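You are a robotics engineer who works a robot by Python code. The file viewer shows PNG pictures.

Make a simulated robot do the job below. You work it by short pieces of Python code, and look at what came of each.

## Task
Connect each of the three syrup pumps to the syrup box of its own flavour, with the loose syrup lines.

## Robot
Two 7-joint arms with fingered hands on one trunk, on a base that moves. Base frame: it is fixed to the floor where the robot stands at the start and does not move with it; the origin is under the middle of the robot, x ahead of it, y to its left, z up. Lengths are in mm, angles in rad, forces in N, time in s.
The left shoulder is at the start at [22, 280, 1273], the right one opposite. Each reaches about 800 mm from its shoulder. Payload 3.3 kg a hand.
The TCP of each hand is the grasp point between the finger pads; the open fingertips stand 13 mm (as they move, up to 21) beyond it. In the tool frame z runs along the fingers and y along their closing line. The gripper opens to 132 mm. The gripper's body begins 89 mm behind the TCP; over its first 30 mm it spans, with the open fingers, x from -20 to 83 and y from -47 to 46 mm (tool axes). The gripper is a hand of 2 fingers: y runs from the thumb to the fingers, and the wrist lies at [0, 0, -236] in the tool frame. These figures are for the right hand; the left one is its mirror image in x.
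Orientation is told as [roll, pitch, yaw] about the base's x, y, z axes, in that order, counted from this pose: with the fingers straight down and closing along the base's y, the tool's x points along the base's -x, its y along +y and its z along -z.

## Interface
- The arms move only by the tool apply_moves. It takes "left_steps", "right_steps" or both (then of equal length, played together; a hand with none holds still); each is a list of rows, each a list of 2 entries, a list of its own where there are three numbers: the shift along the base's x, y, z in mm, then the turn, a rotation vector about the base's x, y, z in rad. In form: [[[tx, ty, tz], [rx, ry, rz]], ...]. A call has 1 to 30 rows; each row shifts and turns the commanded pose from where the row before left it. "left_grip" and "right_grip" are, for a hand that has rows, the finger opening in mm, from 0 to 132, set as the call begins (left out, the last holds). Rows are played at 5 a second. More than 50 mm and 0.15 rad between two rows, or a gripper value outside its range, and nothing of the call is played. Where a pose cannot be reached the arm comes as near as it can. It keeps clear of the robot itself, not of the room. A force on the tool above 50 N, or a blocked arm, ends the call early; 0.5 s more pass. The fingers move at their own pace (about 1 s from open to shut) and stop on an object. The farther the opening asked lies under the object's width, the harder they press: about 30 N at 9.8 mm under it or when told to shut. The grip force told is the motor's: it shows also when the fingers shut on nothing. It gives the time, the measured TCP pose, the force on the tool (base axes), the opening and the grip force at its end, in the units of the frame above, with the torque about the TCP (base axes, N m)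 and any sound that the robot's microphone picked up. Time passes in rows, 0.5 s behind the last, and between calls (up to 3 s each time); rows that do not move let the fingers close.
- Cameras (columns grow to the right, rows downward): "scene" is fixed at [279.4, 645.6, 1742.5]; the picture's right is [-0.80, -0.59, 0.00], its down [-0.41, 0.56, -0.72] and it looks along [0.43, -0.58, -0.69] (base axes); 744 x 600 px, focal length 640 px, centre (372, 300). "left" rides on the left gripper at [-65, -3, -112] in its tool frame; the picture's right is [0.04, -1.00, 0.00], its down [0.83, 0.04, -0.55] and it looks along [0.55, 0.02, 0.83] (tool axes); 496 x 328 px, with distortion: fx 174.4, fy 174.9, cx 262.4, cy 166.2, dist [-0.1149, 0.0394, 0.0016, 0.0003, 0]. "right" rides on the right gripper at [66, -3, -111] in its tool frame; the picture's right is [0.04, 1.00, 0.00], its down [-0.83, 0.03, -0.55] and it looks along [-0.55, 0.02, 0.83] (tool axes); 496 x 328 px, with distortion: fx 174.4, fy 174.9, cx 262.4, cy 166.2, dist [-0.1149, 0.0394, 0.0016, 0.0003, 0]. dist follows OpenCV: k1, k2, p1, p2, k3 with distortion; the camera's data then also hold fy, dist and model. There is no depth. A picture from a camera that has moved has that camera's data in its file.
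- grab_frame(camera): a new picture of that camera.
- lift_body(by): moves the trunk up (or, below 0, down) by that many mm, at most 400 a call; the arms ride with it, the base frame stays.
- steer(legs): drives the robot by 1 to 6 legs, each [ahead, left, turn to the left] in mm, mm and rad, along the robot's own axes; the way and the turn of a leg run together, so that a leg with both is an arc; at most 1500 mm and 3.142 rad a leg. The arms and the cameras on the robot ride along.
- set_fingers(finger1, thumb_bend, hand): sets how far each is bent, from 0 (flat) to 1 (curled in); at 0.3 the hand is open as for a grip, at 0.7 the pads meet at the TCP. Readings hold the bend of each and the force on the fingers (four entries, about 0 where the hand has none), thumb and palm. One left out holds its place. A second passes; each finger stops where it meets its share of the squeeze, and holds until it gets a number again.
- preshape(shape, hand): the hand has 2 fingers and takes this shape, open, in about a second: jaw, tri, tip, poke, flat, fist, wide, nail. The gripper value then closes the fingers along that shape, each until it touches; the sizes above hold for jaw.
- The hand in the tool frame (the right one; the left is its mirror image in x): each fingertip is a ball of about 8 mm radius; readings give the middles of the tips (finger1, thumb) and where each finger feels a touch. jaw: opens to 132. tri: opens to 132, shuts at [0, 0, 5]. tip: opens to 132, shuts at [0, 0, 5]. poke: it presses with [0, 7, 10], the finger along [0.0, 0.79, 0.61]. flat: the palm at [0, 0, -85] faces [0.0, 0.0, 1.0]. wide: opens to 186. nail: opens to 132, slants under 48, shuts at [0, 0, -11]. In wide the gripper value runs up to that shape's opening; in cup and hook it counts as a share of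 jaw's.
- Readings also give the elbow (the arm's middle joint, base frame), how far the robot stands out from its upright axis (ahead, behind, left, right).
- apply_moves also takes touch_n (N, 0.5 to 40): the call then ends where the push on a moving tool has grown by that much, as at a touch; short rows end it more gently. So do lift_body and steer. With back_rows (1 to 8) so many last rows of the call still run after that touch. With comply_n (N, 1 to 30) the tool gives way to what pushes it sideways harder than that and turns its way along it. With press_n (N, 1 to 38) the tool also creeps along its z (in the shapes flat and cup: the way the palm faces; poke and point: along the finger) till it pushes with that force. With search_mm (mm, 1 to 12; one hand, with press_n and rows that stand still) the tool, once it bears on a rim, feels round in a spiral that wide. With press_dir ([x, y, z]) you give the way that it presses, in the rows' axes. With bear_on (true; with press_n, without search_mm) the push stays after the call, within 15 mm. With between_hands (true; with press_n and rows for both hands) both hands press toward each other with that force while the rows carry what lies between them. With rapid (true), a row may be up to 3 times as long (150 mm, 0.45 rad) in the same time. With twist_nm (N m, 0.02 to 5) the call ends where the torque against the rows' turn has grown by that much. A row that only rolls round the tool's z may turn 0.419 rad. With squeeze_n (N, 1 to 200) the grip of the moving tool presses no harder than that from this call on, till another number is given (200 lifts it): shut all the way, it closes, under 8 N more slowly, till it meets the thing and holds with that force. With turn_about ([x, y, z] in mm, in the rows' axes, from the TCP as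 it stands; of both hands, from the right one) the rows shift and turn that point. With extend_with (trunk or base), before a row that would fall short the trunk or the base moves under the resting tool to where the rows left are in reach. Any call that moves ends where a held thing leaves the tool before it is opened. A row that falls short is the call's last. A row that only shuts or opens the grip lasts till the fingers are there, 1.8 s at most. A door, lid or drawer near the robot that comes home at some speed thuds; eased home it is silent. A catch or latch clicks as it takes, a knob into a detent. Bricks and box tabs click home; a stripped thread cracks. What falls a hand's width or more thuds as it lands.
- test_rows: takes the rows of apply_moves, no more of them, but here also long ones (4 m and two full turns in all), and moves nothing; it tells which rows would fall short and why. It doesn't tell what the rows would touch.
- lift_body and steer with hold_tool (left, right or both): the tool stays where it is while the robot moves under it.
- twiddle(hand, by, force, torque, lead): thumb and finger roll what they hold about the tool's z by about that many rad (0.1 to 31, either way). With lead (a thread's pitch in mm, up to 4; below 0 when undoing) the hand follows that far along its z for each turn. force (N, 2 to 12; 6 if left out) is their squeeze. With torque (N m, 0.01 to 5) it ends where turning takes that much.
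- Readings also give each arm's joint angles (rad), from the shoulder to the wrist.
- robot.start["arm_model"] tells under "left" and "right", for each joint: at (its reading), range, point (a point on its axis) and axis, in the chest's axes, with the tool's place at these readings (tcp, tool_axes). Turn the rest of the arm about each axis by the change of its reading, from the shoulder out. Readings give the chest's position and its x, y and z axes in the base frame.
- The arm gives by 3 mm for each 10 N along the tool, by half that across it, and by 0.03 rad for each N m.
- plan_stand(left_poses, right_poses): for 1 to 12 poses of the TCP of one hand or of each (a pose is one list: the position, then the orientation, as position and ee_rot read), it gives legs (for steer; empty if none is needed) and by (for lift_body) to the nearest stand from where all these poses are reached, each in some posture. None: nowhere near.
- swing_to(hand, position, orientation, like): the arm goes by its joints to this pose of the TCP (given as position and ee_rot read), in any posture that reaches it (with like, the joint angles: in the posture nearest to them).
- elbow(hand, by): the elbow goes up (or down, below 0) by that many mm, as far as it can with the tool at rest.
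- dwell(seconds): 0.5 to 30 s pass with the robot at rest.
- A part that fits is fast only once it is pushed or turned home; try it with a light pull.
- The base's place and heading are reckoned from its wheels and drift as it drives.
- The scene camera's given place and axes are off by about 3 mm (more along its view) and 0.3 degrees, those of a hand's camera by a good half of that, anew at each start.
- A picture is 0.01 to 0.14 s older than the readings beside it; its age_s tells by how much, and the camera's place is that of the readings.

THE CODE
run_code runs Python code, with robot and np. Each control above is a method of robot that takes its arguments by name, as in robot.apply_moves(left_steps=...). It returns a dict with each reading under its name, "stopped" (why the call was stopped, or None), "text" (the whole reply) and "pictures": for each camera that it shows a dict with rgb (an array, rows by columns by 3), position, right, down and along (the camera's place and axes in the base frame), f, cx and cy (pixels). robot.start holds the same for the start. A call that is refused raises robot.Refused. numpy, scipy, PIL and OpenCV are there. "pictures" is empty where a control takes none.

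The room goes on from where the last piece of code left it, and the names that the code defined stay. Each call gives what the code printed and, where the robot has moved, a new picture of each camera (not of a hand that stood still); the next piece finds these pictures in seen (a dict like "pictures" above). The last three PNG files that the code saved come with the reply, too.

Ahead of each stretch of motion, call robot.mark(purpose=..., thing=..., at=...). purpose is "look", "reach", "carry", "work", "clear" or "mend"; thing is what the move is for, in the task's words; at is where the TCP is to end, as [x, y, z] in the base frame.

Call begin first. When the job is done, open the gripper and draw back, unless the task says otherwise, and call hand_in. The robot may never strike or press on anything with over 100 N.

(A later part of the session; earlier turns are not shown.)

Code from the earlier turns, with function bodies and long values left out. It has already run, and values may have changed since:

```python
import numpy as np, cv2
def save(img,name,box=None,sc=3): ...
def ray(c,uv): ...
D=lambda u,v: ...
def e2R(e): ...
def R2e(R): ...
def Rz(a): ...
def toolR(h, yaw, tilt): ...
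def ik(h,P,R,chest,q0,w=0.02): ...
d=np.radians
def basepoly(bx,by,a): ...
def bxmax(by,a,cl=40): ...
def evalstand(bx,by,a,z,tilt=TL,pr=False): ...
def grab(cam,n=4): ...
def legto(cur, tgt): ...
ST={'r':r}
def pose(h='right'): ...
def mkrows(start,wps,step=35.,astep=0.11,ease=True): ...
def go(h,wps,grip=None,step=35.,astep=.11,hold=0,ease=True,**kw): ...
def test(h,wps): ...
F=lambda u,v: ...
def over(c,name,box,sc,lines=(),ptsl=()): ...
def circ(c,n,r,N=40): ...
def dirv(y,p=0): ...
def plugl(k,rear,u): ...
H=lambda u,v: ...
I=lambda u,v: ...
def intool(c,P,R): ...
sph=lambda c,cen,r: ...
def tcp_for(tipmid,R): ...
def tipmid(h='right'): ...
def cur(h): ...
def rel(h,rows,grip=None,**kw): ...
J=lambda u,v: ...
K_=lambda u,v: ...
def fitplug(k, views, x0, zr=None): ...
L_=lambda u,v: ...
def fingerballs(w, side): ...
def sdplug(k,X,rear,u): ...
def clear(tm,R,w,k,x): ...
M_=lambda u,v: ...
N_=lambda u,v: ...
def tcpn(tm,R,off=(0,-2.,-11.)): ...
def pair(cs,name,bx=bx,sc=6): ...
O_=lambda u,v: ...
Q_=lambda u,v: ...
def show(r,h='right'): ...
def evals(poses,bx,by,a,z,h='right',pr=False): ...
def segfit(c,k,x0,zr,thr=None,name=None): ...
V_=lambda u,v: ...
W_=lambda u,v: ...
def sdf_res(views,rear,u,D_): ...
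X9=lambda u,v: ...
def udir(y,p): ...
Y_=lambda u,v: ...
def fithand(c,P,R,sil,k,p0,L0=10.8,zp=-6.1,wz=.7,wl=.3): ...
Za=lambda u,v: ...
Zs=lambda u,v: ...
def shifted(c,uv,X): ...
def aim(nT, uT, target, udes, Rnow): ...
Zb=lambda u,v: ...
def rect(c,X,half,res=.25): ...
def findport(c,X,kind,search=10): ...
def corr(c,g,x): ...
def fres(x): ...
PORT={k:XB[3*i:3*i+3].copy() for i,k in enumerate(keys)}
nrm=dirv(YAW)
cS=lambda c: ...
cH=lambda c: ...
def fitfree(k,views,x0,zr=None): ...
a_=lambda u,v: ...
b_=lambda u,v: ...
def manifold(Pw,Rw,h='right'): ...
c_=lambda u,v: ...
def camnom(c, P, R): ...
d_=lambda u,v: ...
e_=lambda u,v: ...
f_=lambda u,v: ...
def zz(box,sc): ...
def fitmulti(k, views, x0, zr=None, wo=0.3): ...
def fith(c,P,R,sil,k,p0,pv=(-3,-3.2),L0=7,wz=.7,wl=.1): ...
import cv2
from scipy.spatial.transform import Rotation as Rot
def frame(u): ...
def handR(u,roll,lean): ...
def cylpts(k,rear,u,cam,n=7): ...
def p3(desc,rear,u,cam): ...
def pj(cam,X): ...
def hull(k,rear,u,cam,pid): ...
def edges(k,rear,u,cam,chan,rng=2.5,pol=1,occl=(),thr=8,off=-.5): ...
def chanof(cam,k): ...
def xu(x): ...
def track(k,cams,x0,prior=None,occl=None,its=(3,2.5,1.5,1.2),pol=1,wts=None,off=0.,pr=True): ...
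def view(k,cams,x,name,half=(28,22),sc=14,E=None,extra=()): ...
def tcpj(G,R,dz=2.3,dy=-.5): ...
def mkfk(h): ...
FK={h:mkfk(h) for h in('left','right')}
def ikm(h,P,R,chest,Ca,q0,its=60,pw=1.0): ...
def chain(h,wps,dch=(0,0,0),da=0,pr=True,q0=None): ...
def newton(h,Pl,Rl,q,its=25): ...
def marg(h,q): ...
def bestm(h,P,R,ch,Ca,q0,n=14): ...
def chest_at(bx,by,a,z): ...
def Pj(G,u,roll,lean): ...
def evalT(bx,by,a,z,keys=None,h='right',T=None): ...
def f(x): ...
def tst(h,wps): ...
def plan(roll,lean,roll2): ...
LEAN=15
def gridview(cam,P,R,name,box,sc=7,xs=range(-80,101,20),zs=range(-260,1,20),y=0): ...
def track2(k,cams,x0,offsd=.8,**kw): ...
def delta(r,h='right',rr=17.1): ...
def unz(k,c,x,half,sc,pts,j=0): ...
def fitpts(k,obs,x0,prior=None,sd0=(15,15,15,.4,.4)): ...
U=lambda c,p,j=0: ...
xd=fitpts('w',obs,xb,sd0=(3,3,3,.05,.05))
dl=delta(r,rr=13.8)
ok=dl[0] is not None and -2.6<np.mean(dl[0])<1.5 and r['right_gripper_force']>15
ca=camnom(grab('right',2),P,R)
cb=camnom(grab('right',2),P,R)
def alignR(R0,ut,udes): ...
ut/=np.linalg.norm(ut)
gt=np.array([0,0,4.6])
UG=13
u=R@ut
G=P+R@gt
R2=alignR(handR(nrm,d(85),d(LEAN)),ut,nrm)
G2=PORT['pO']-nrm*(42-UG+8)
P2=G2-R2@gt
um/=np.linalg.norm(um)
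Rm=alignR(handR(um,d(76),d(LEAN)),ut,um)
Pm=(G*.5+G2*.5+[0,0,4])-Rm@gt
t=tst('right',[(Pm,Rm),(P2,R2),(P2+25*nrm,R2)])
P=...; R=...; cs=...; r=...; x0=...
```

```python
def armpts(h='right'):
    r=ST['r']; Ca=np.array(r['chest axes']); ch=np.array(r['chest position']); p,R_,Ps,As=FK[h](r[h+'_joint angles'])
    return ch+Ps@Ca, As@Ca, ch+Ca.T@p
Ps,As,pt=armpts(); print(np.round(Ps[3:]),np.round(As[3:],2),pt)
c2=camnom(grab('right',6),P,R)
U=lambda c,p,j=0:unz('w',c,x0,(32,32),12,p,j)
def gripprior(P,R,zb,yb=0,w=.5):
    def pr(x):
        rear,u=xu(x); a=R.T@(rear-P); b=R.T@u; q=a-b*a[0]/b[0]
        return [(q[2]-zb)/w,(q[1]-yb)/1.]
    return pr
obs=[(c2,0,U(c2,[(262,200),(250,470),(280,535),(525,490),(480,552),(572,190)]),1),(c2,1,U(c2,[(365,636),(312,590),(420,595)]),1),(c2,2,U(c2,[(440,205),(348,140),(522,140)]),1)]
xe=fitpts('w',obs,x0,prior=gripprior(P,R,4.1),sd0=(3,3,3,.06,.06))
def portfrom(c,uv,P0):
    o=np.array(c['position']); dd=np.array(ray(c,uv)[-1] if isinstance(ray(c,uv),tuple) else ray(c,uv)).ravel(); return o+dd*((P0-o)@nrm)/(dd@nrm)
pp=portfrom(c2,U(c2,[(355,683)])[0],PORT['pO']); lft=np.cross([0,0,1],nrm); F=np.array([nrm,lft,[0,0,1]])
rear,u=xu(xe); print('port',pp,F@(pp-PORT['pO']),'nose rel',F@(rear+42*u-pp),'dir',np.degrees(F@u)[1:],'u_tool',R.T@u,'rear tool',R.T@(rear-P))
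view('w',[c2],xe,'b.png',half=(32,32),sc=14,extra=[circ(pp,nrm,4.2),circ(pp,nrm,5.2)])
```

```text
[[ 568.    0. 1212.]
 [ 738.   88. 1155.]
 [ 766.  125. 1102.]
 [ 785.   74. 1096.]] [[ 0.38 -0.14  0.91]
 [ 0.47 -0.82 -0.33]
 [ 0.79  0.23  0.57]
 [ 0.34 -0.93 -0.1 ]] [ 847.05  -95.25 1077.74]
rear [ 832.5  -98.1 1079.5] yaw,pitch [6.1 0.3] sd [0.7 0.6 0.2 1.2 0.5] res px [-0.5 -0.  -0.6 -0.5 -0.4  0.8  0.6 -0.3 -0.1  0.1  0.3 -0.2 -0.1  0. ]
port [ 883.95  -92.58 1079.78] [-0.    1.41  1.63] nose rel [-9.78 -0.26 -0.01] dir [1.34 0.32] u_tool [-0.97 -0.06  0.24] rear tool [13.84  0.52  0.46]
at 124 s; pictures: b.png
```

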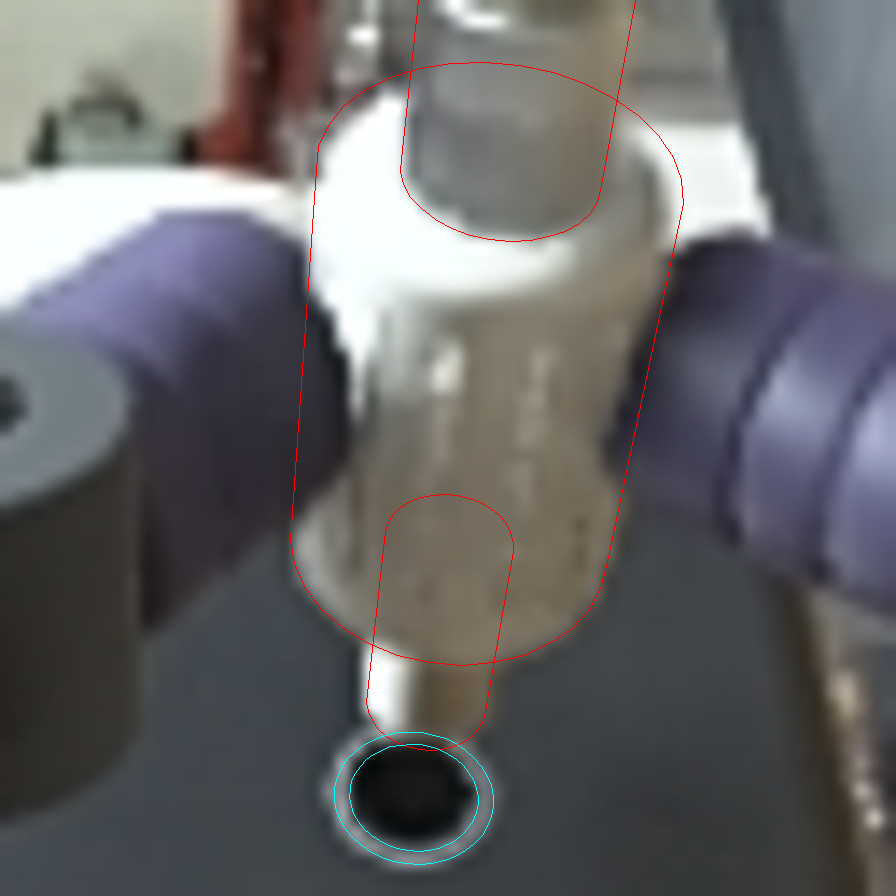

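```python
ut=R.T@u; rt=R.T@(rear-P)
def state(port,k='w',name='b.png',h='right'):
    global c2,cs,P,R,x0
    P,R=pose(h); c2=camnom(grab(h,3),P,R); cs=cS(grab('scene',3)); uu=R@ut
    x0=np.r_[P+R@rt,np.arctan2(uu[1],uu[0]),np.arcsin(uu[2])]
    print('nose rel',np.round(F@(x0[:3]+42*uu-port),1),'force',np.round(F@np.array(ST['r'][h+'_contact_force']),1),'delta',delta(ST['r'],h,13.8 if k=='w' else 17.6))
    view(k,[c2,cs],x0,name,half=(32,32) if k=='w' else (42,42),sc=12 if k=='w' else 9,extra=[circ(port,nrm,4.2 if k=='w' else 7)])
robot.mark(purpose='work',thing='white plug into the orange pump',at=(P+25*nrm).tolist())
rows=[((nrm*2.5+(lft*.2 if i==0 else 0)).tolist(),[0,0,0]) for i in range(10)]
r=rel('right',rows,touch_n=3); state(pp)
```

```text
t 125.9 stopped: stopped in row 5 (right hand): the force on the tool changed by as much as was asked; the commanded pose now lies on the row's line, as far along as the tool got
  position [853.1, -92.7, 1079.3];  ee_rot [-1.473, 0.036, 0.353];  contact_force [-3.0, -0.2, -0.7];  wrist_torque [0.02, -0.04, -0.03];  width 15.2;  gripper_force 25.8;  fingertips [[0.3, 14.4, 4.7], [0.6, -12.7, 3.8]];  touch [[0.9, 9.3, 5.0], [-0.5, -7.9, 4.3]];  finger forces [23.5, 0.0, 0.0, 0.0, 22.3, 0.1];  bend [0.67, 0.66];  joint angles [2.37, 2.138, -2.384, 1.093, -0.644, -1.824, -0.654];
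nose rel [-2.  -0.8 -0.3] force [-3.   0.  -0.7] delta (array([0.8, 1.4]), array([ 1.6, -3.1]))
at 127 s; pictures: scene, right, b.png
```

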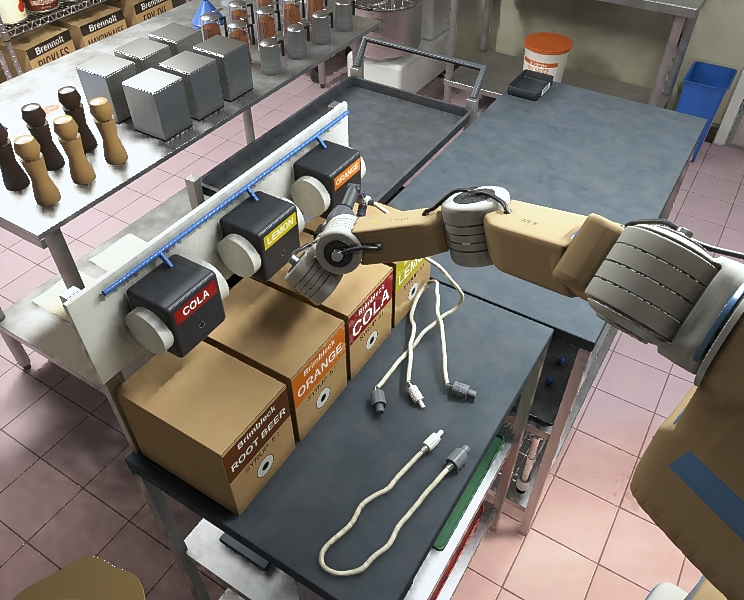

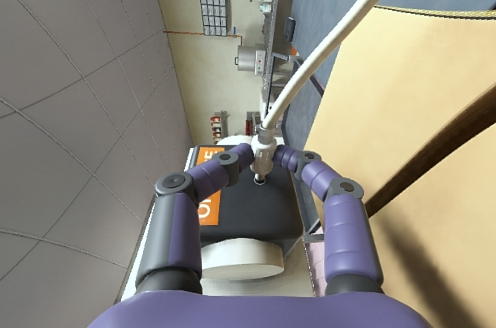

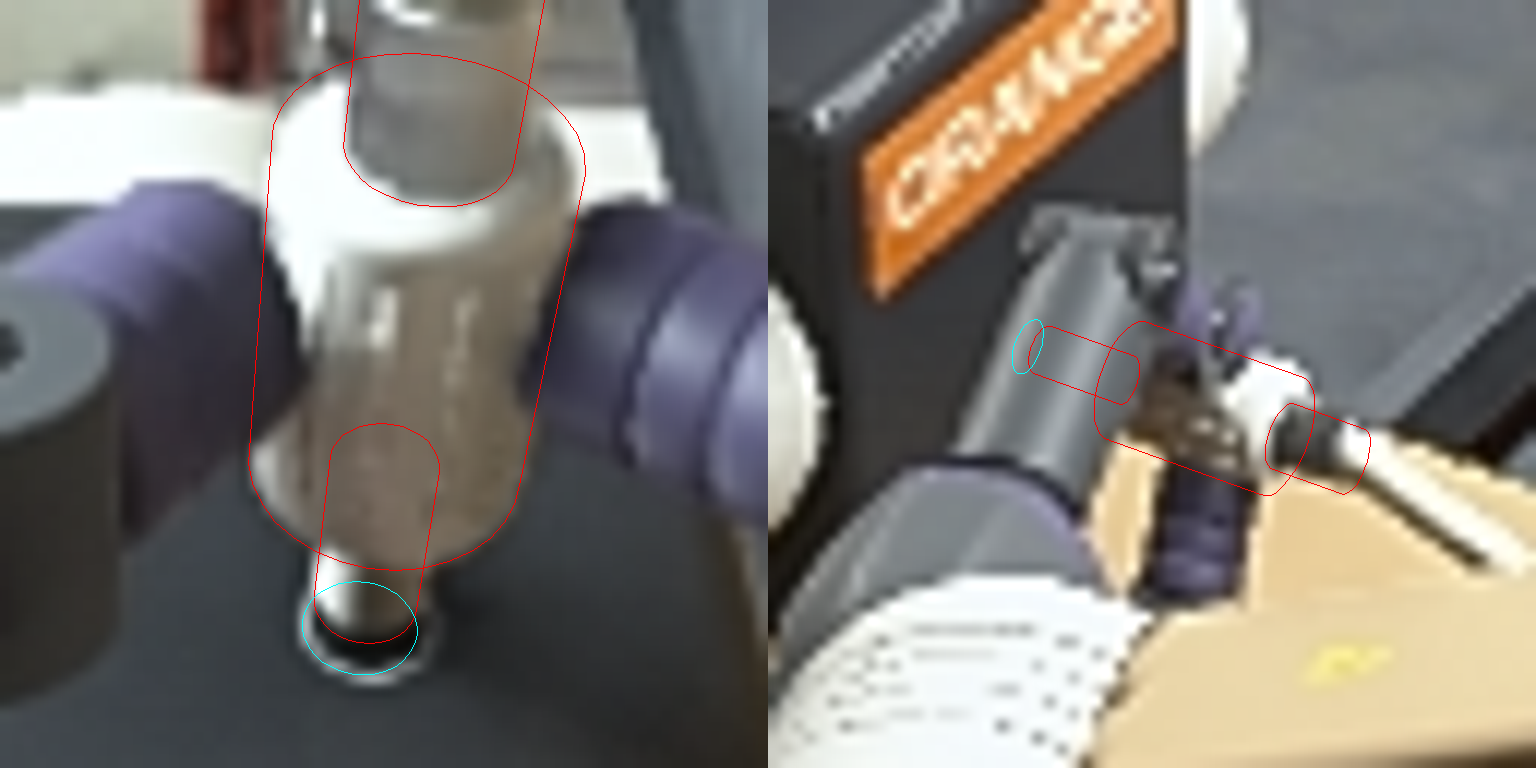

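```python
rel('right',[((-nrm*1.5).tolist(),[0,0,0]),((lft*2.5).tolist(),[0,0,0])])
r=rel('right',[((nrm*2.).tolist(),[0,0,0]) for i in range(9)],touch_n=4)
pp2=pp-2*nrm+lft*2.; state(pp2)
```

```text
t 130.2 stopped: None
  position [852.5, -89.3, 1078.0];  ee_rot [-1.473, 0.036, 0.353];  contact_force [-1.9, 0.1, -0.7];  wrist_torque [0.03, -0.04, -0.01];  width 15.2;  gripper_force 25.7;  fingertips [[0.3, 14.4, 4.7], [0.6, -12.7, 3.8]];  touch [[0.2, 8.6, 5.7], [0.6, -8.4, 4.7]];  finger forces [22.6, 0.1, 0.0, 0.0, 22.0, 0.0];  bend [0.67, 0.66];  joint angles [2.379, 2.142, -2.386, 1.103, -0.644, -1.836, -0.654];
t 131.9 stopped: stopped in row 6 (right hand): the force on the tool changed by as much as was asked; the commanded pose now lies on the row's line, as far along as the tool got
  position [860.4, -87.2, 1078.3];  ee_rot [-1.472, 0.033, 0.356];  contact_force [1.5, -0.7, -1.0];  wrist_torque [0.03, -0.08, -0.01];  width 15.2;  gripper_force 25.8;  fingertips [[0.3, 14.4, 4.7], [0.6, -12.7, 3.8]];  touch [[1.1, 8.5, 4.5], [-0.4, -7.9, 5.3]];  finger forces [22.7, 0.0, 0.0, 0.0, 19.6, 0.1];  bend [0.67, 0.66];  joint angles [2.396, 2.115, -2.414, 1.058, -0.634, -1.808, -0.66];
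nose rel [ 7.7  2.2 -1.2] force [ 1.4 -0.8 -1. ] delta (array([-0.5,  4. ]), array([ 1.9, -2.7]))
at 132 s; pictures: scene, right, b.png
```

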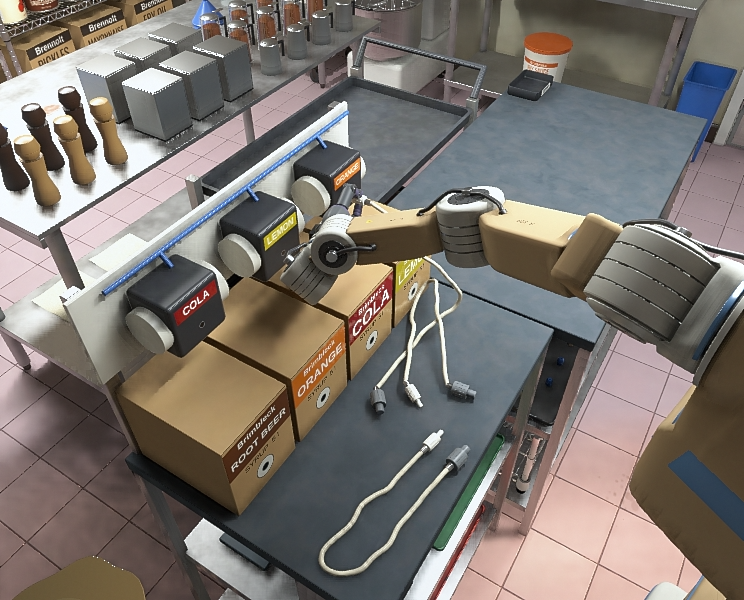

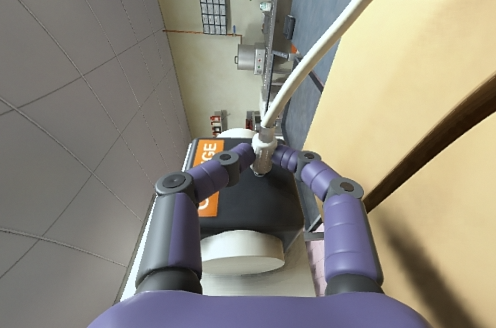

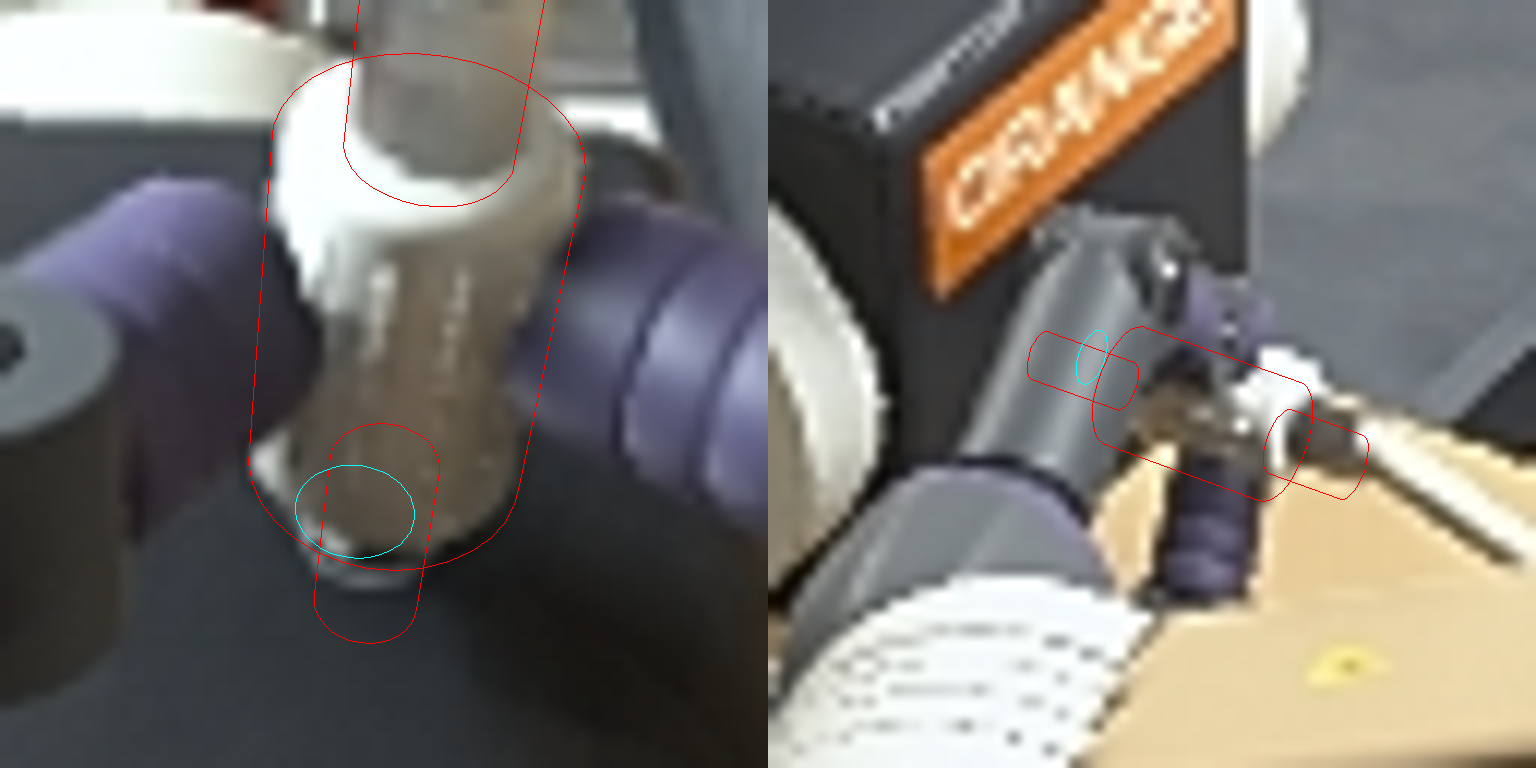

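```python
r=rel('right',[((nrm*2.6).tolist(),[0,0,0]) for i in range(6)],touch_n=22)
state(pp2)
```

```text
t 133.6 stopped: None
  position [869.0, -85.7, 1079.1];  ee_rot [-1.475, 0.036, 0.35];  contact_force [-14.7, 3.2, -0.9];  wrist_torque [0.02, -0.02, -0.1];  width 15.3;  gripper_force 25.9;  fingertips [[0.3, 14.4, 4.7], [-0.3, -12.2, 2.8]];  touch [[0.6, 9.7, 5.1], [0.1, -7.0, 5.2]];  finger forces [24.6, 0.1, 0.0, 0.0, 22.8, 0.0];  bend [0.67, 0.66];  joint angles [2.461, 2.061, -2.51, 0.939, -0.595, -1.742, -0.681];
  > heard: snap
nose rel [16.4  2.8 -0.5] force [-14.4   4.4  -0.9] delta (array([1.2, 5.8]), array([0.9, 1. ]))
at 134 s; pictures: scene, right, b.png
```

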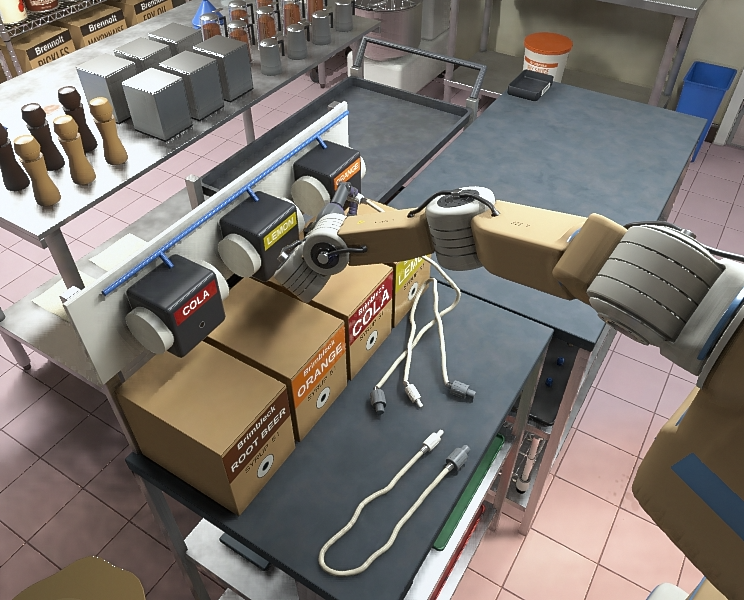

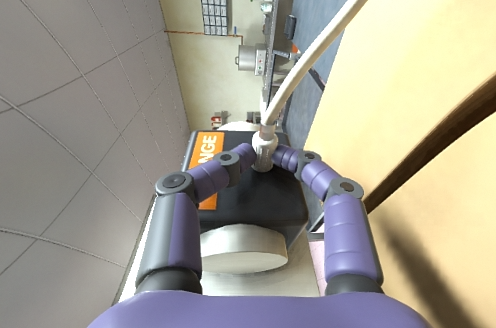

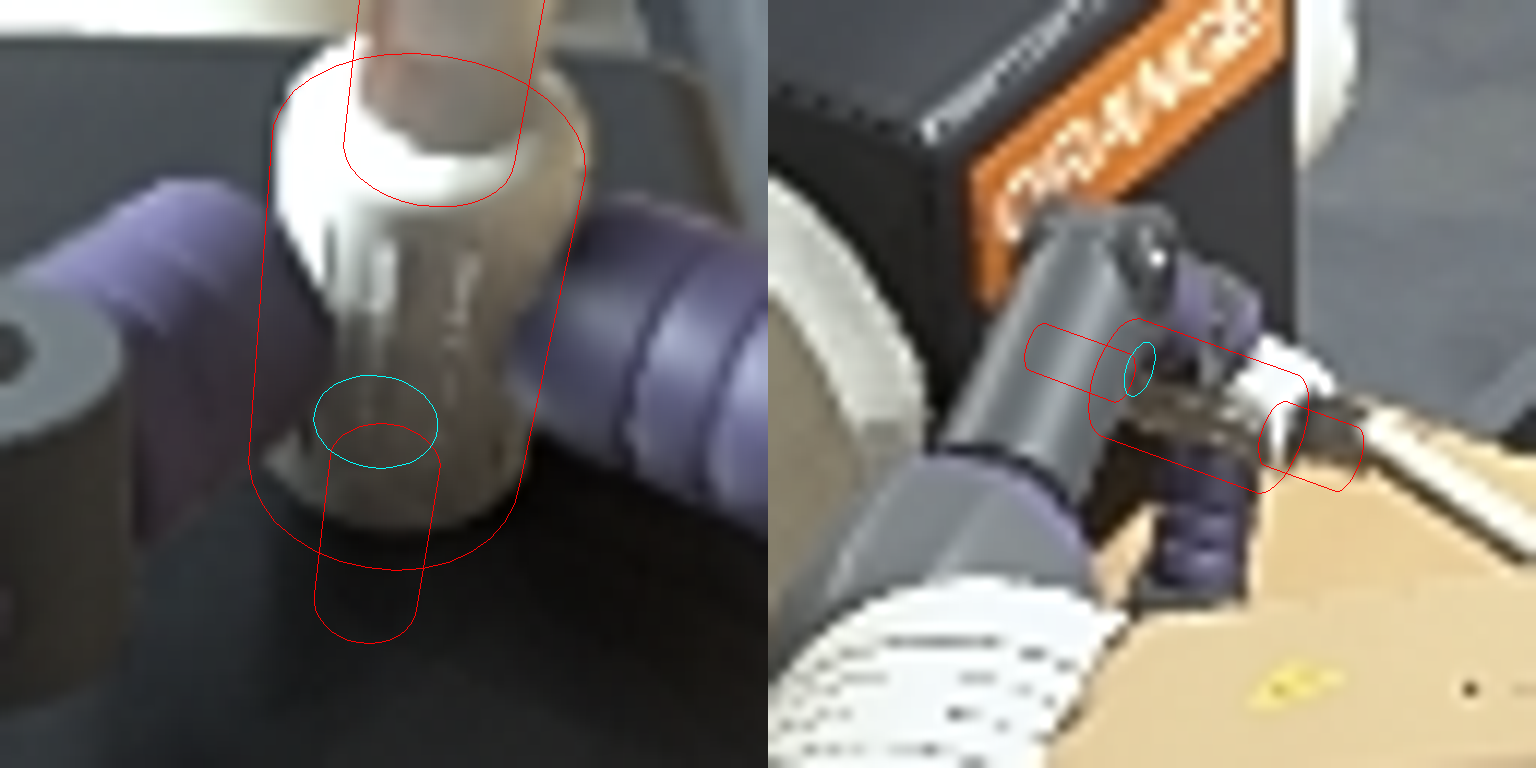

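```python
r=rel('right',[((-nrm*3).tolist(),[0,0,0]) for i in range(3)])
state(pp2)
```

```text
t 134.5 stopped: None
  position [867.2, -86.9, 1079.1];  ee_rot [-1.472, 0.034, 0.358];  contact_force [4.1, 2.4, -0.4];  wrist_torque [0.02, -0.03, 0.06];  width 14.5;  gripper_force 26.0;  fingertips [[-0.6, 13.8, 4.3], [-0.2, -13.2, 3.6]];  touch [[1.0, 8.8, 6.1], [-0.5, -8.2, 5.8]];  finger forces [20.7, 0.0, 0.0, 0.0, 21.3, 0.0];  bend [0.68, 0.66];  joint angles [2.419, 2.087, -2.45, 1.005, -0.618, -1.773, -0.668];
nose rel [14.5  2.  -0.5] force [ 4.3  2.1 -0.4] delta (array([4.5, 5.5]), array([ 4. , -0.8]))
at 134 s; pictures: scene, left, b.png
```

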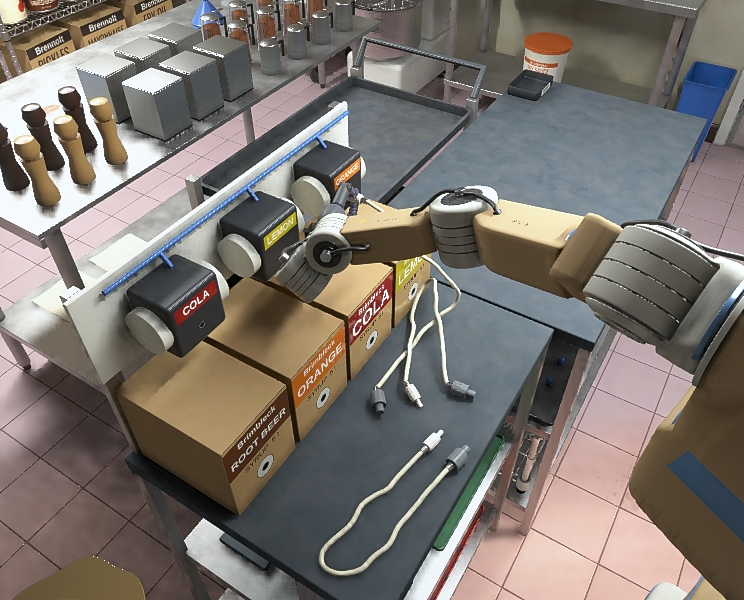

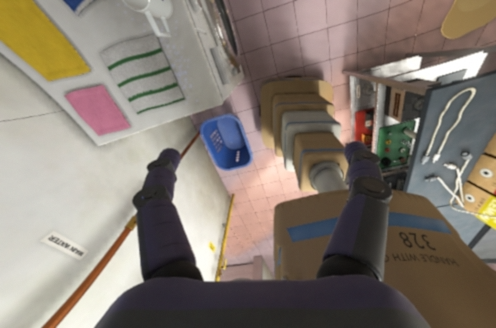

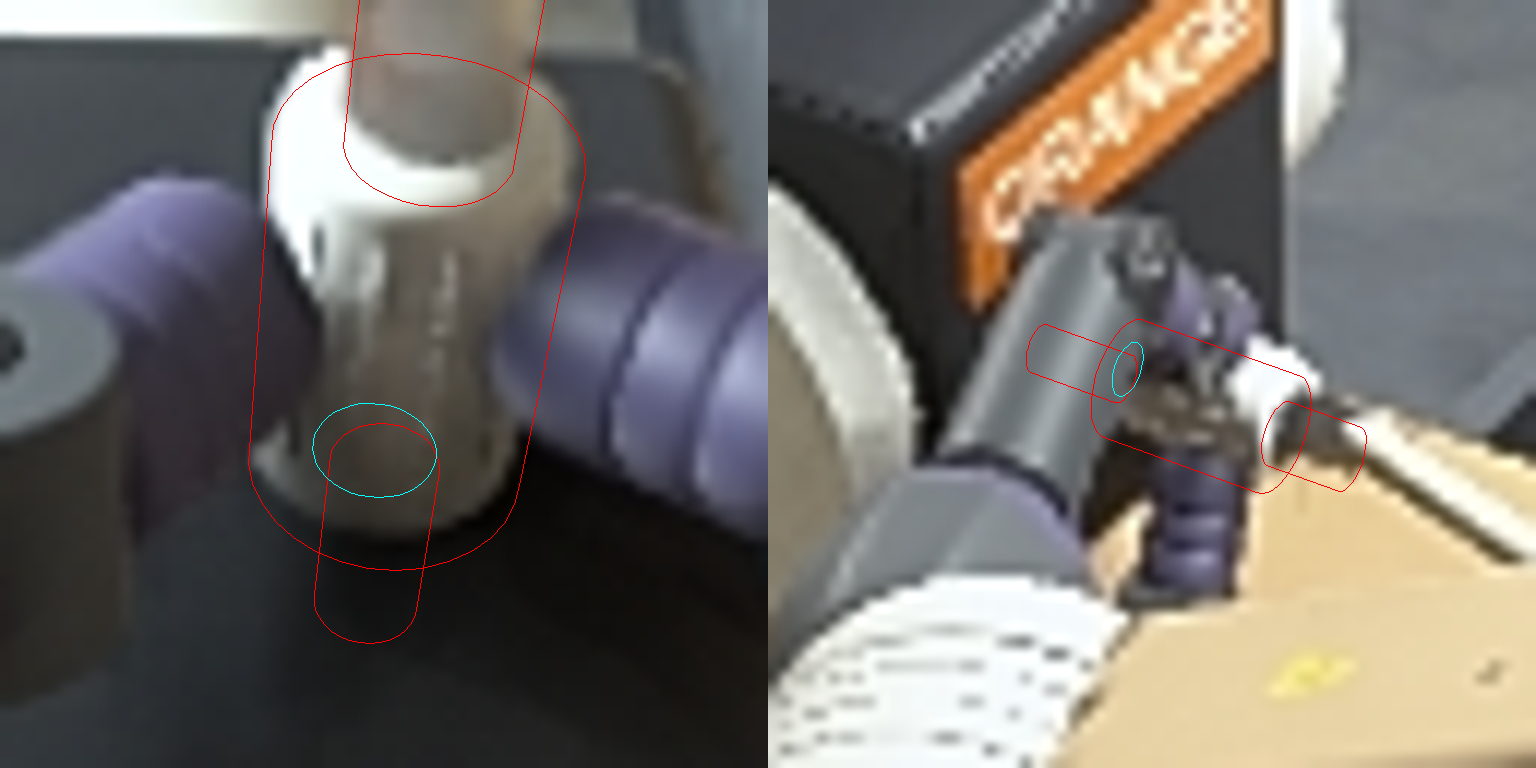

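```python
P,R=pose(); Pc=P-45*R[:,2]+[0,0,12]
robot.mark(purpose='clear',thing='white plug of the orange line',at=Pc.tolist())
r=rel('right',[([0,0,0],[0,0,0])]+[(((Pc-P)*f).tolist(),[0,0,0]) for f in(.2,.4,.4)],grip=56)
S=grab('scene',8); cs=cS(S); save(S['rgb'],'s.png',(330,170,520,480),5)
cl=cH(grab('left',8)); save(cl['rgb'],'l.png',(376,80,496,240),8)
```

```text
t 137.0 stopped: None
  position [849.6, -46.5, 1095.1];  ee_rot [-1.47, 0.038, 0.357];  contact_force [-0.2, 0.5, -0.1];  wrist_torque [0.0, 0.02, 0.0];  width 56.0;  gripper_force 0.1;  fingertips [[-0.2, 36.4, 5.0], [-0.6, -36.2, 4.8]];  finger forces [0.0, 0.0, 0.1, 0.0, 0.0, 0.0];  bend [0.53, 0.53];  joint angles [2.492, 2.128, -2.391, 1.164, -0.665, -1.967, -0.707];
at 137 s; pictures: scene, right, s.png, l.png
```

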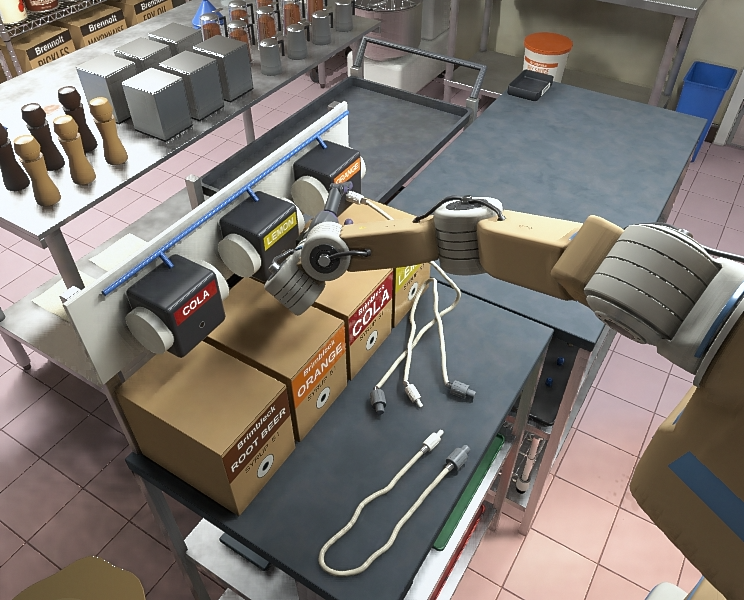

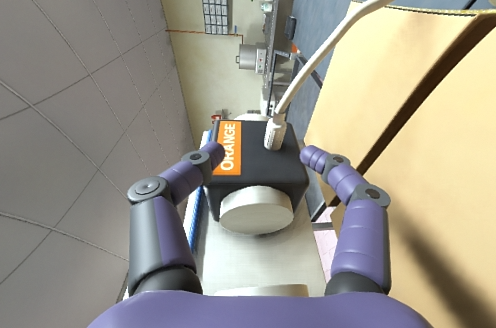

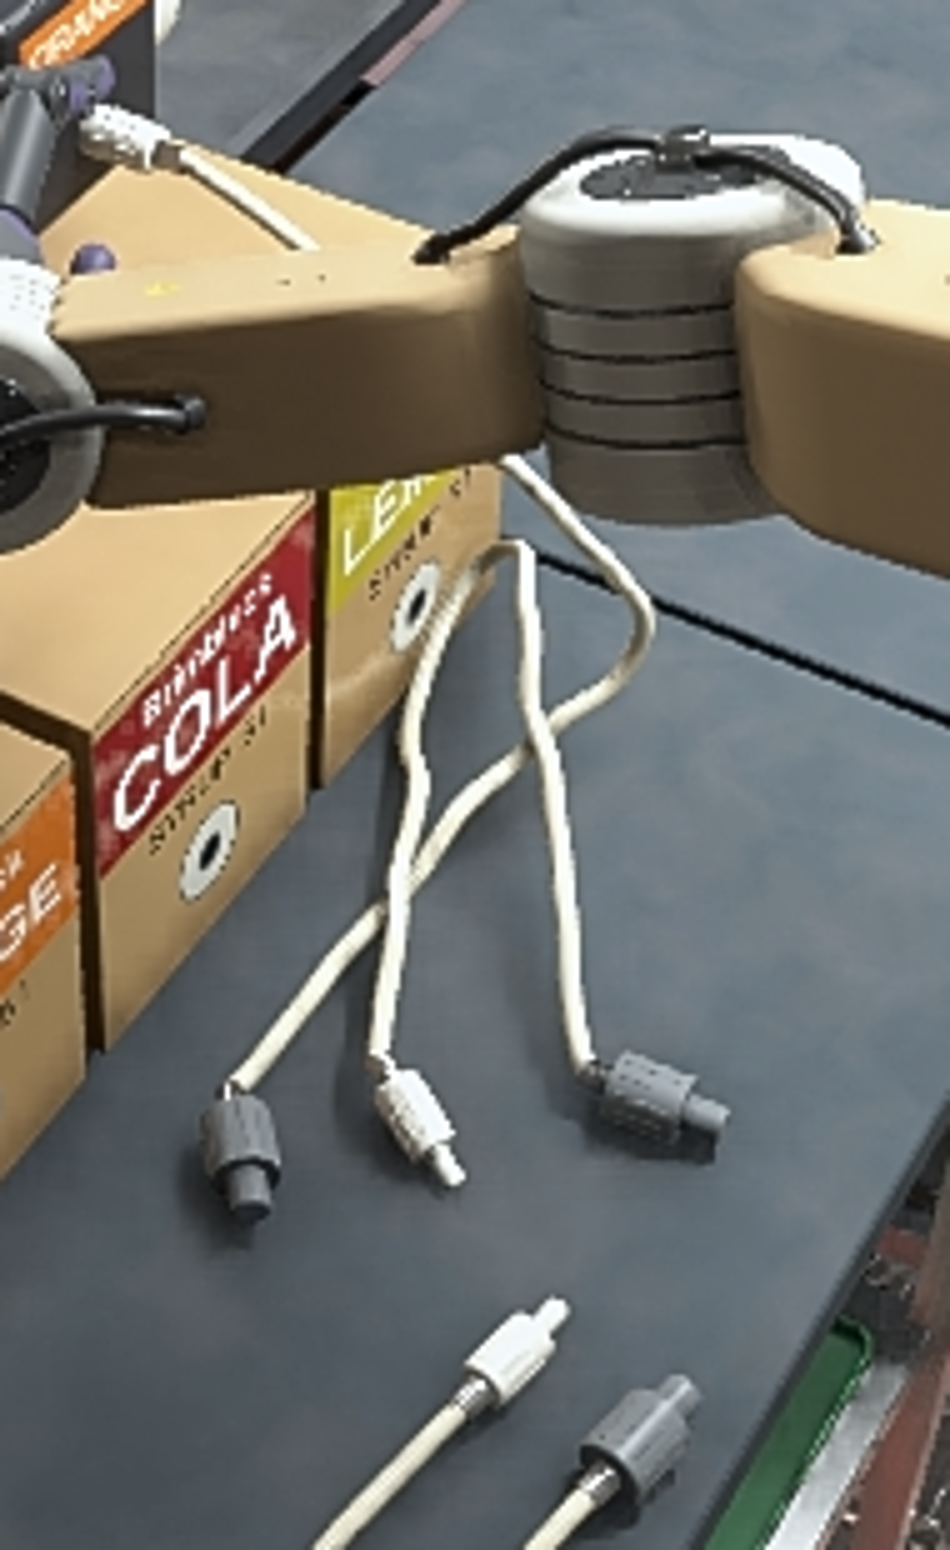

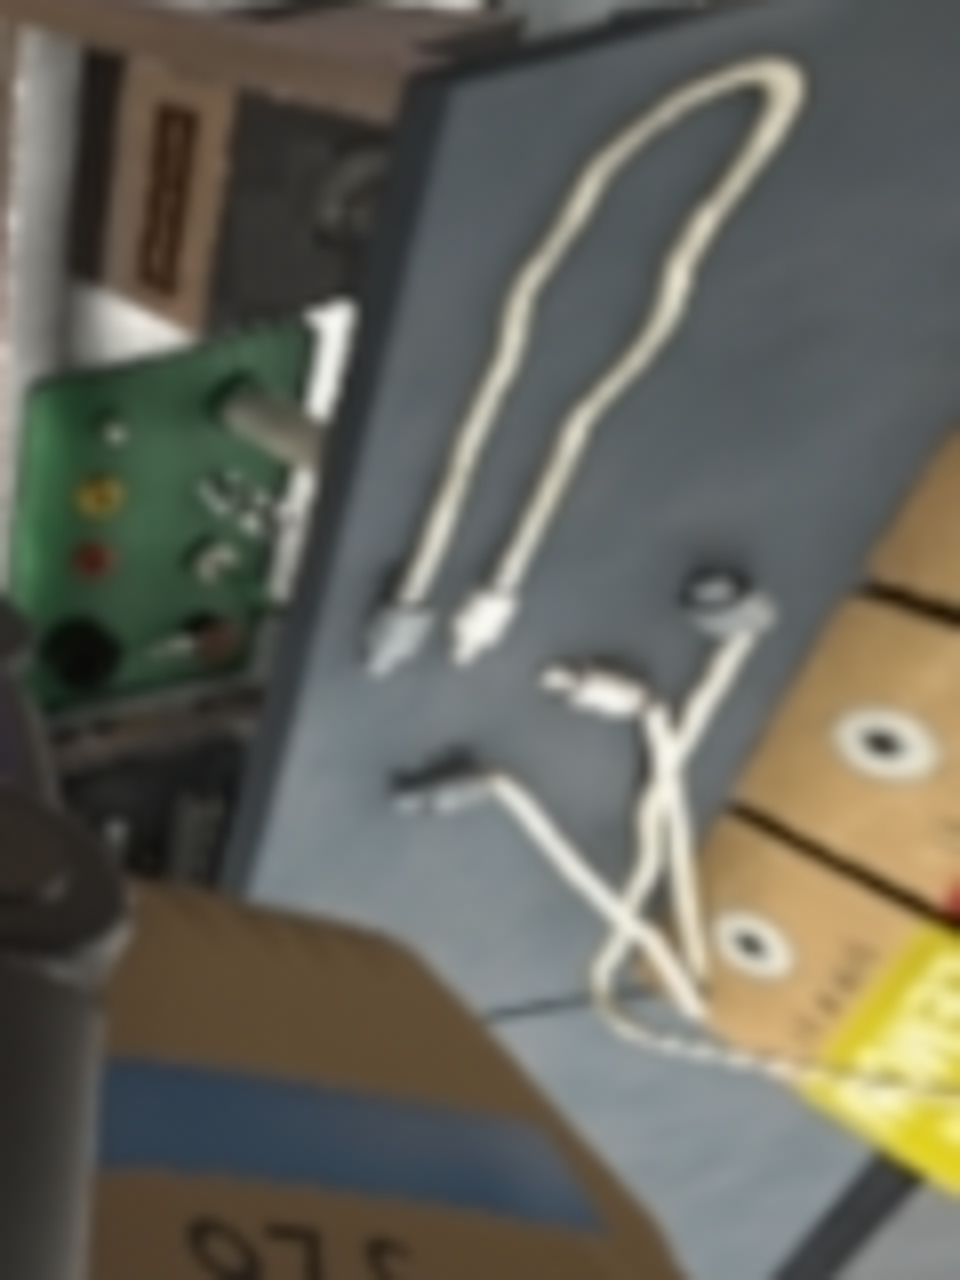

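```python
def unzoom(pts,box,sc): return np.array(pts,float)/sc-.5+np.array(box[:2])
def rayv(c,uv):
    K=np.array([[c['f'],0,c['cx']],[0,c.get('fy',c['f']),c['cy']],[0,0,1.]]); dist=np.array(c['dist'],float) if c.get('dist') is not None else np.zeros(5)
    n=cv2.undistortPointsIter(np.array(uv,float).reshape(-1,1,2),K,dist,None,None,(3,50,1e-9)).reshape(-1,2)
    v=n[:,:1]*np.array(c['right'])+n[:,1:]*np.array(c['down'])+np.array(c['along']); return v/np.linalg.norm(v,axis=1)[:,None]
def curve3(ca,pa,cb,pb):
    t=np.linspace(0,len(pb)-1,300); pb=np.column_stack([np.interp(t,range(len(pb)),pb[:,i]) for i in(0,1)])
    va,vb=rayv(ca,pa),rayv(cb,pb); oa,ob=np.array(ca['position']),np.array(cb['position']); out=[]
    for v in va:
        n=np.cross(v,vb); dist=abs(n@(ob-oa))/np.linalg.norm(n,axis=1); j=np.argmin(dist)
        s=np.linalg.lstsq(np.column_stack([v,-vb[j]]),ob-oa,rcond=None)[0]; out.append(np.r_[oa+s[0]*v,dist[j]])
    return np.round(out)
cl=grab('left',8)
bs,bl=(330,170),(376,80)
print('w3 strand',curve3(cs,unzoom([(450,1175),(380,1055),(400,900),(415,780),(412,700),(460,590),(510,548)],bs,5),cl,unzoom([(548,680),(650,712),(672,790),(690,900),(705,975),(712,1020)],bl,8)))
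print('g3 strand',curve3(cs,unzoom([(720,1120),(585,1070),(565,900),(540,730),(528,600),(515,548)],bs,5),cl,unzoom([(400,795),(497,778),(570,865),(640,935),(700,1015)],bl,8)))
print('line2',curve3(cs,unzoom([(240,1085),(330,965),(450,820),(560,715),(635,655),(645,600),(580,535),(510,460)],bs,5),cl,unzoom([(752,630),(700,720),(655,810),(645,880),(603,960),(600,1000),(640,1040),(750,1065),(900,1090)],bl,8)))
for nm,pts,z in [('w3',[(395,1080),(455,1178)],831),('g3',[(610,1085),(725,1120)],835),('g2',[(238,1115),(250,1205)],835),('w1',[(480,1380),(562,1305)],831),('g1',[(605,1465),(690,1388)],835)]:
    v=rayv(cs,unzoom(pts,bs,5)); o=np.array(cs['position']); X=o+v*((z-o[2])/v[:,2:]); dd=X[1]-X[0]; print(nm,np.round(X,1).tolist(),np.round(np.degrees(np.arctan2(dd[1],dd[0]))),round(np.linalg.norm(dd),1))
```

```text
w3 strand [[ 620.   44.  817.    1.]
 [ 666.   22.  828.    0.]
 [ 697.  -35.  840.    0.]
 [ 728.  -92.  838.    0.]
 [ 759. -135.  829.    0.]
 [ 768. -182.  850.    0.]
 [ 751. -191.  875.    0.]]
g3 strand [[ 524.   42.  921.    0.]
 [ 602.  -16.  829.    0.]
 [ 645.  -67.  846.    0.]
 [ 692. -121.  864.    0.]
 [ 730. -172.  873.    0.]
 [ 753. -198.  869.    0.]]
line2 [[ 697.   66.  831.    0.]
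 [ 705.   -2.  827.    0.]
 [ 705.  -81.  839.    0.]
 [ 693. -139.  857.    0.]
 [ 677. -164.  880.    0.]
 [ 626.  -63. 1014.    0.]
 [ 741. -229.  861.    0.]
 [ 731. -148.  962.    0.]]
w3 [[653.9, 30.4, 831.0], [612.6, 53.6, 831.0]] 151.0 47.4
g3 [[589.4, -11.1, 835.0], [548.5, -22.2, 835.0]] -165.0 42.3
g2 [[688.0, 79.5, 835.0], [661.6, 108.3, 835.0]] 132.0 39.1
w1 [[560.3, 117.3, 831.0], [554.3, 76.0, 831.0]] -98.0 41.8
g1 [[509.2, 122.2, 835.0], [502.0, 80.7, 835.0]] -100.0 42.1
at 137 s; pictures: none, as the robot has not moved
```

```python
def flat(zr,w=.4,wp=.03): return lambda x:[(x[2]+13*np.sin(x[4])-zr)/w,x[4]/wp]
xw3,E=track('w',[cs],np.r_[653,31,831.3,d(151),0],prior=flat(831.3),its=(2.5,2,1.5))
view('w',[cs],xw3,'b.png',E=E,half=(24,24),sc=14)
LEAN=10
rear,u=xu(xw3); G=rear+12*u; u0=dirv(xw3[3]); R1=handR(u0,0,d(LEAN)); P1=G-R1@np.array([0,0,4.])
W=[(np.array([800,-15,1125.]),handR(nrm,d(45),d(15))),(np.array([690,15,1085.]),handR(dirv(d(60)),0,d(10))),(P1+[-8,0,110],handR(dirv(d(135)),0,d(10))),(P1+[-3,0,32],R1)]
def carryW(G,port,roll,yaws,UG=12,gt=np.array([0,0,3.5]),mids=()):
    out=[]
    for (p,yw,pt,rl) in mids:
        R=handR(dirv(d(yw),d(pt)),d(rl),d(LEAN)); out.append((np.array(p,float)-R@gt,R))
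    R=handR(nrm,d(roll),d(LEAN)); out.append((port-nrm*(42-UG+9)-R@gt,R)); return out
mids=[(G+[0,0,35],145,5,0),((680,110,945),85,20,-22),((745,215,1045),38,18,-45)]
WC=carryW(G,PORT['pC'],-48,0,mids=mids)
print(tst('right',W+[(P1,R1)]+WC+[(WC[-1][0]+30*nrm,WC[-1][1])]))
```

```text
rear [651.1  34.  832.3] yaw,pitch [154.3  -4.4] sd [0.46 0.39 0.69] [1.19 2.54] n [36] rms 0.38
right hand would fall short: row 1, 2, 3, 4, 5, 6, 7, 8, 9, 10 (row 1: joint 6 at its end (1 is at the shoulder); short by 40.0 mm and 0.401 rad; another posture of the a
at 137 s; pictures: scene, b.png
```

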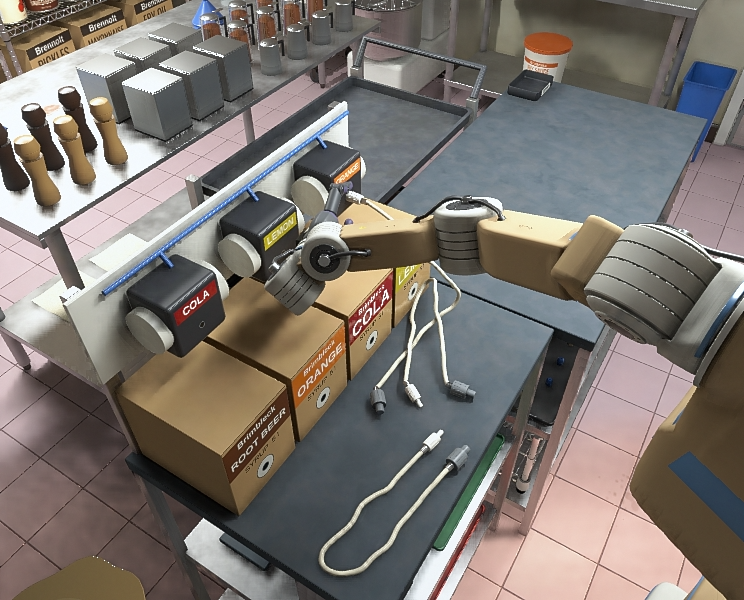

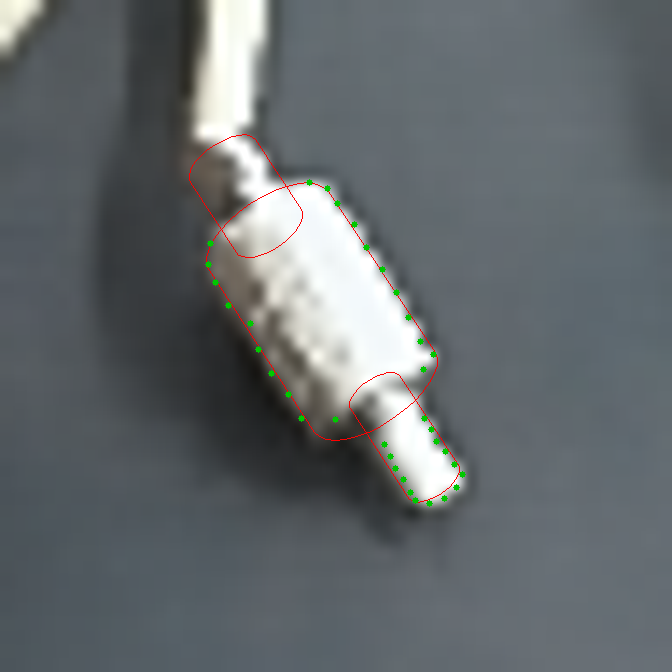

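```python
P,R=pose()
for p,yw,pt,rl in [((840,-50,1110),5,0,60),((840,-60,1120),5,0,30),((820,-50,1110),25,10,50),((800,-40,1100),40,20,45),((800,-50,1120),30,0,40),((820,-40,1130),20,0,20),((790,-40,1100),40,27,50)]:
    print(p,yw,pt,rl,tst('right',[(np.array(p,float),handR(dirv(d(yw),d(pt)),d(rl),d(15)))]))
ch=np.array(ST['r']['chest position']); Ca=np.array(ST['r']['chest axes'])
q=np.array(ST['r']['right_joint angles']); Pl,Rl=FK['right'](q)[:2]; qq,J,ok=newton('right',Pl,Rl,q); v0=None
for i in range(16):
    v=np.linalg.svd(J)[2][-1]; v=v*np.sign(-v[0]) if v0 is None else v*np.sign(v@v0); v0=v
    qq,J,ok=newton('right',Pl,Rl,qq+.3*v); print(np.round(qq,2),round(marg('right',qq),2),np.round(ch+Ca.T@FK['right'](qq)[2][3]))
```

```text
(840, -50, 1110) 5 0 60 every row is in reach
(840, -60, 1120) 5 0 30 every row is in reach
(820, -50, 1110) 25 10 50 every row is in reach
(800, -40, 1100) 40 20 45 right hand would fall short: row 1 (row 1: joint 2, 5 at its end (1 is at the shoulder); short by 13.0 mm and 0.279 rad; another posture of the arm reaches the last pose;
(800, -50, 1120) 30 0 40 every row is in reach
(820, -40, 1130) 20 0 20 right hand would fall short: row 1 (row 1: joint 6 at its end (1 is at the shoulder); short by 5.0 mm and 0.087 rad; another posture of the arm reaches the last pose; wit
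(790, -40, 1100) 40 27 50 every row is in reach
[ 2.42  2.12 -2.43  1.21 -0.43 -1.95 -0.87] 0.05 [ 575.   16. 1213.]
[ 2.37  2.11 -2.49  1.23 -0.2  -1.95 -1.03] 0.06 [ 575.   12. 1218.]
[ 2.33  2.09 -2.56  1.24  0.04 -1.94 -1.2 ] 0.01 [ 577.   11. 1223.]
[ 2.32  2.07 -2.64  1.23  0.28 -1.95 -1.36] -0.08 [ 580.   13. 1227.]
[ 2.33  2.04 -2.74  1.2   0.5  -1.96 -1.51] -0.18 [ 583.   19. 1229.]
[ 2.36  2.   -2.86  1.15  0.72 -1.97 -1.67] -0.3 [ 586.   26. 1230.]
[ 2.43  1.98 -3.    1.09  0.91 -1.99 -1.82] -0.44 [ 589.   36. 1228.]
[ 2.52  1.96 -3.15  1.01  1.09 -2.01 -1.96] -0.59 [ 592.   46. 1225.]
[ 2.63  1.95 -3.31  0.93  1.25 -2.03 -2.09] -0.75 [ 593.   57. 1220.]
[ 2.76  1.95 -3.47  0.83  1.39 -2.04 -2.22] -0.9 [ 592.   69. 1213.]
[ 2.9   1.98 -3.59  0.7   1.52 -2.03 -2.36] -1.03 [ 590.   83. 1202.]
[ 3.01  2.02 -3.62  0.59  1.6  -1.95 -2.49] -1.05 [ 585.   96. 1190.]
[ 3.1   2.08 -3.53  0.5   1.65 -1.79 -2.6 ] -0.96 [ 580.  110. 1178.]
[ 3.17  2.14 -3.37  0.46  1.66 -1.58 -2.68] -0.8 [ 575.  122. 1170.]
[ 3.22  2.18 -3.19  0.45  1.67 -1.36 -2.74] -0.62 [ 572.  133. 1165.]
[ 3.28  2.22 -3.01  0.46  1.66 -1.14 -2.8 ] -0.44 [ 570.  143. 1162.]
at 137 s; pictures: scene
```

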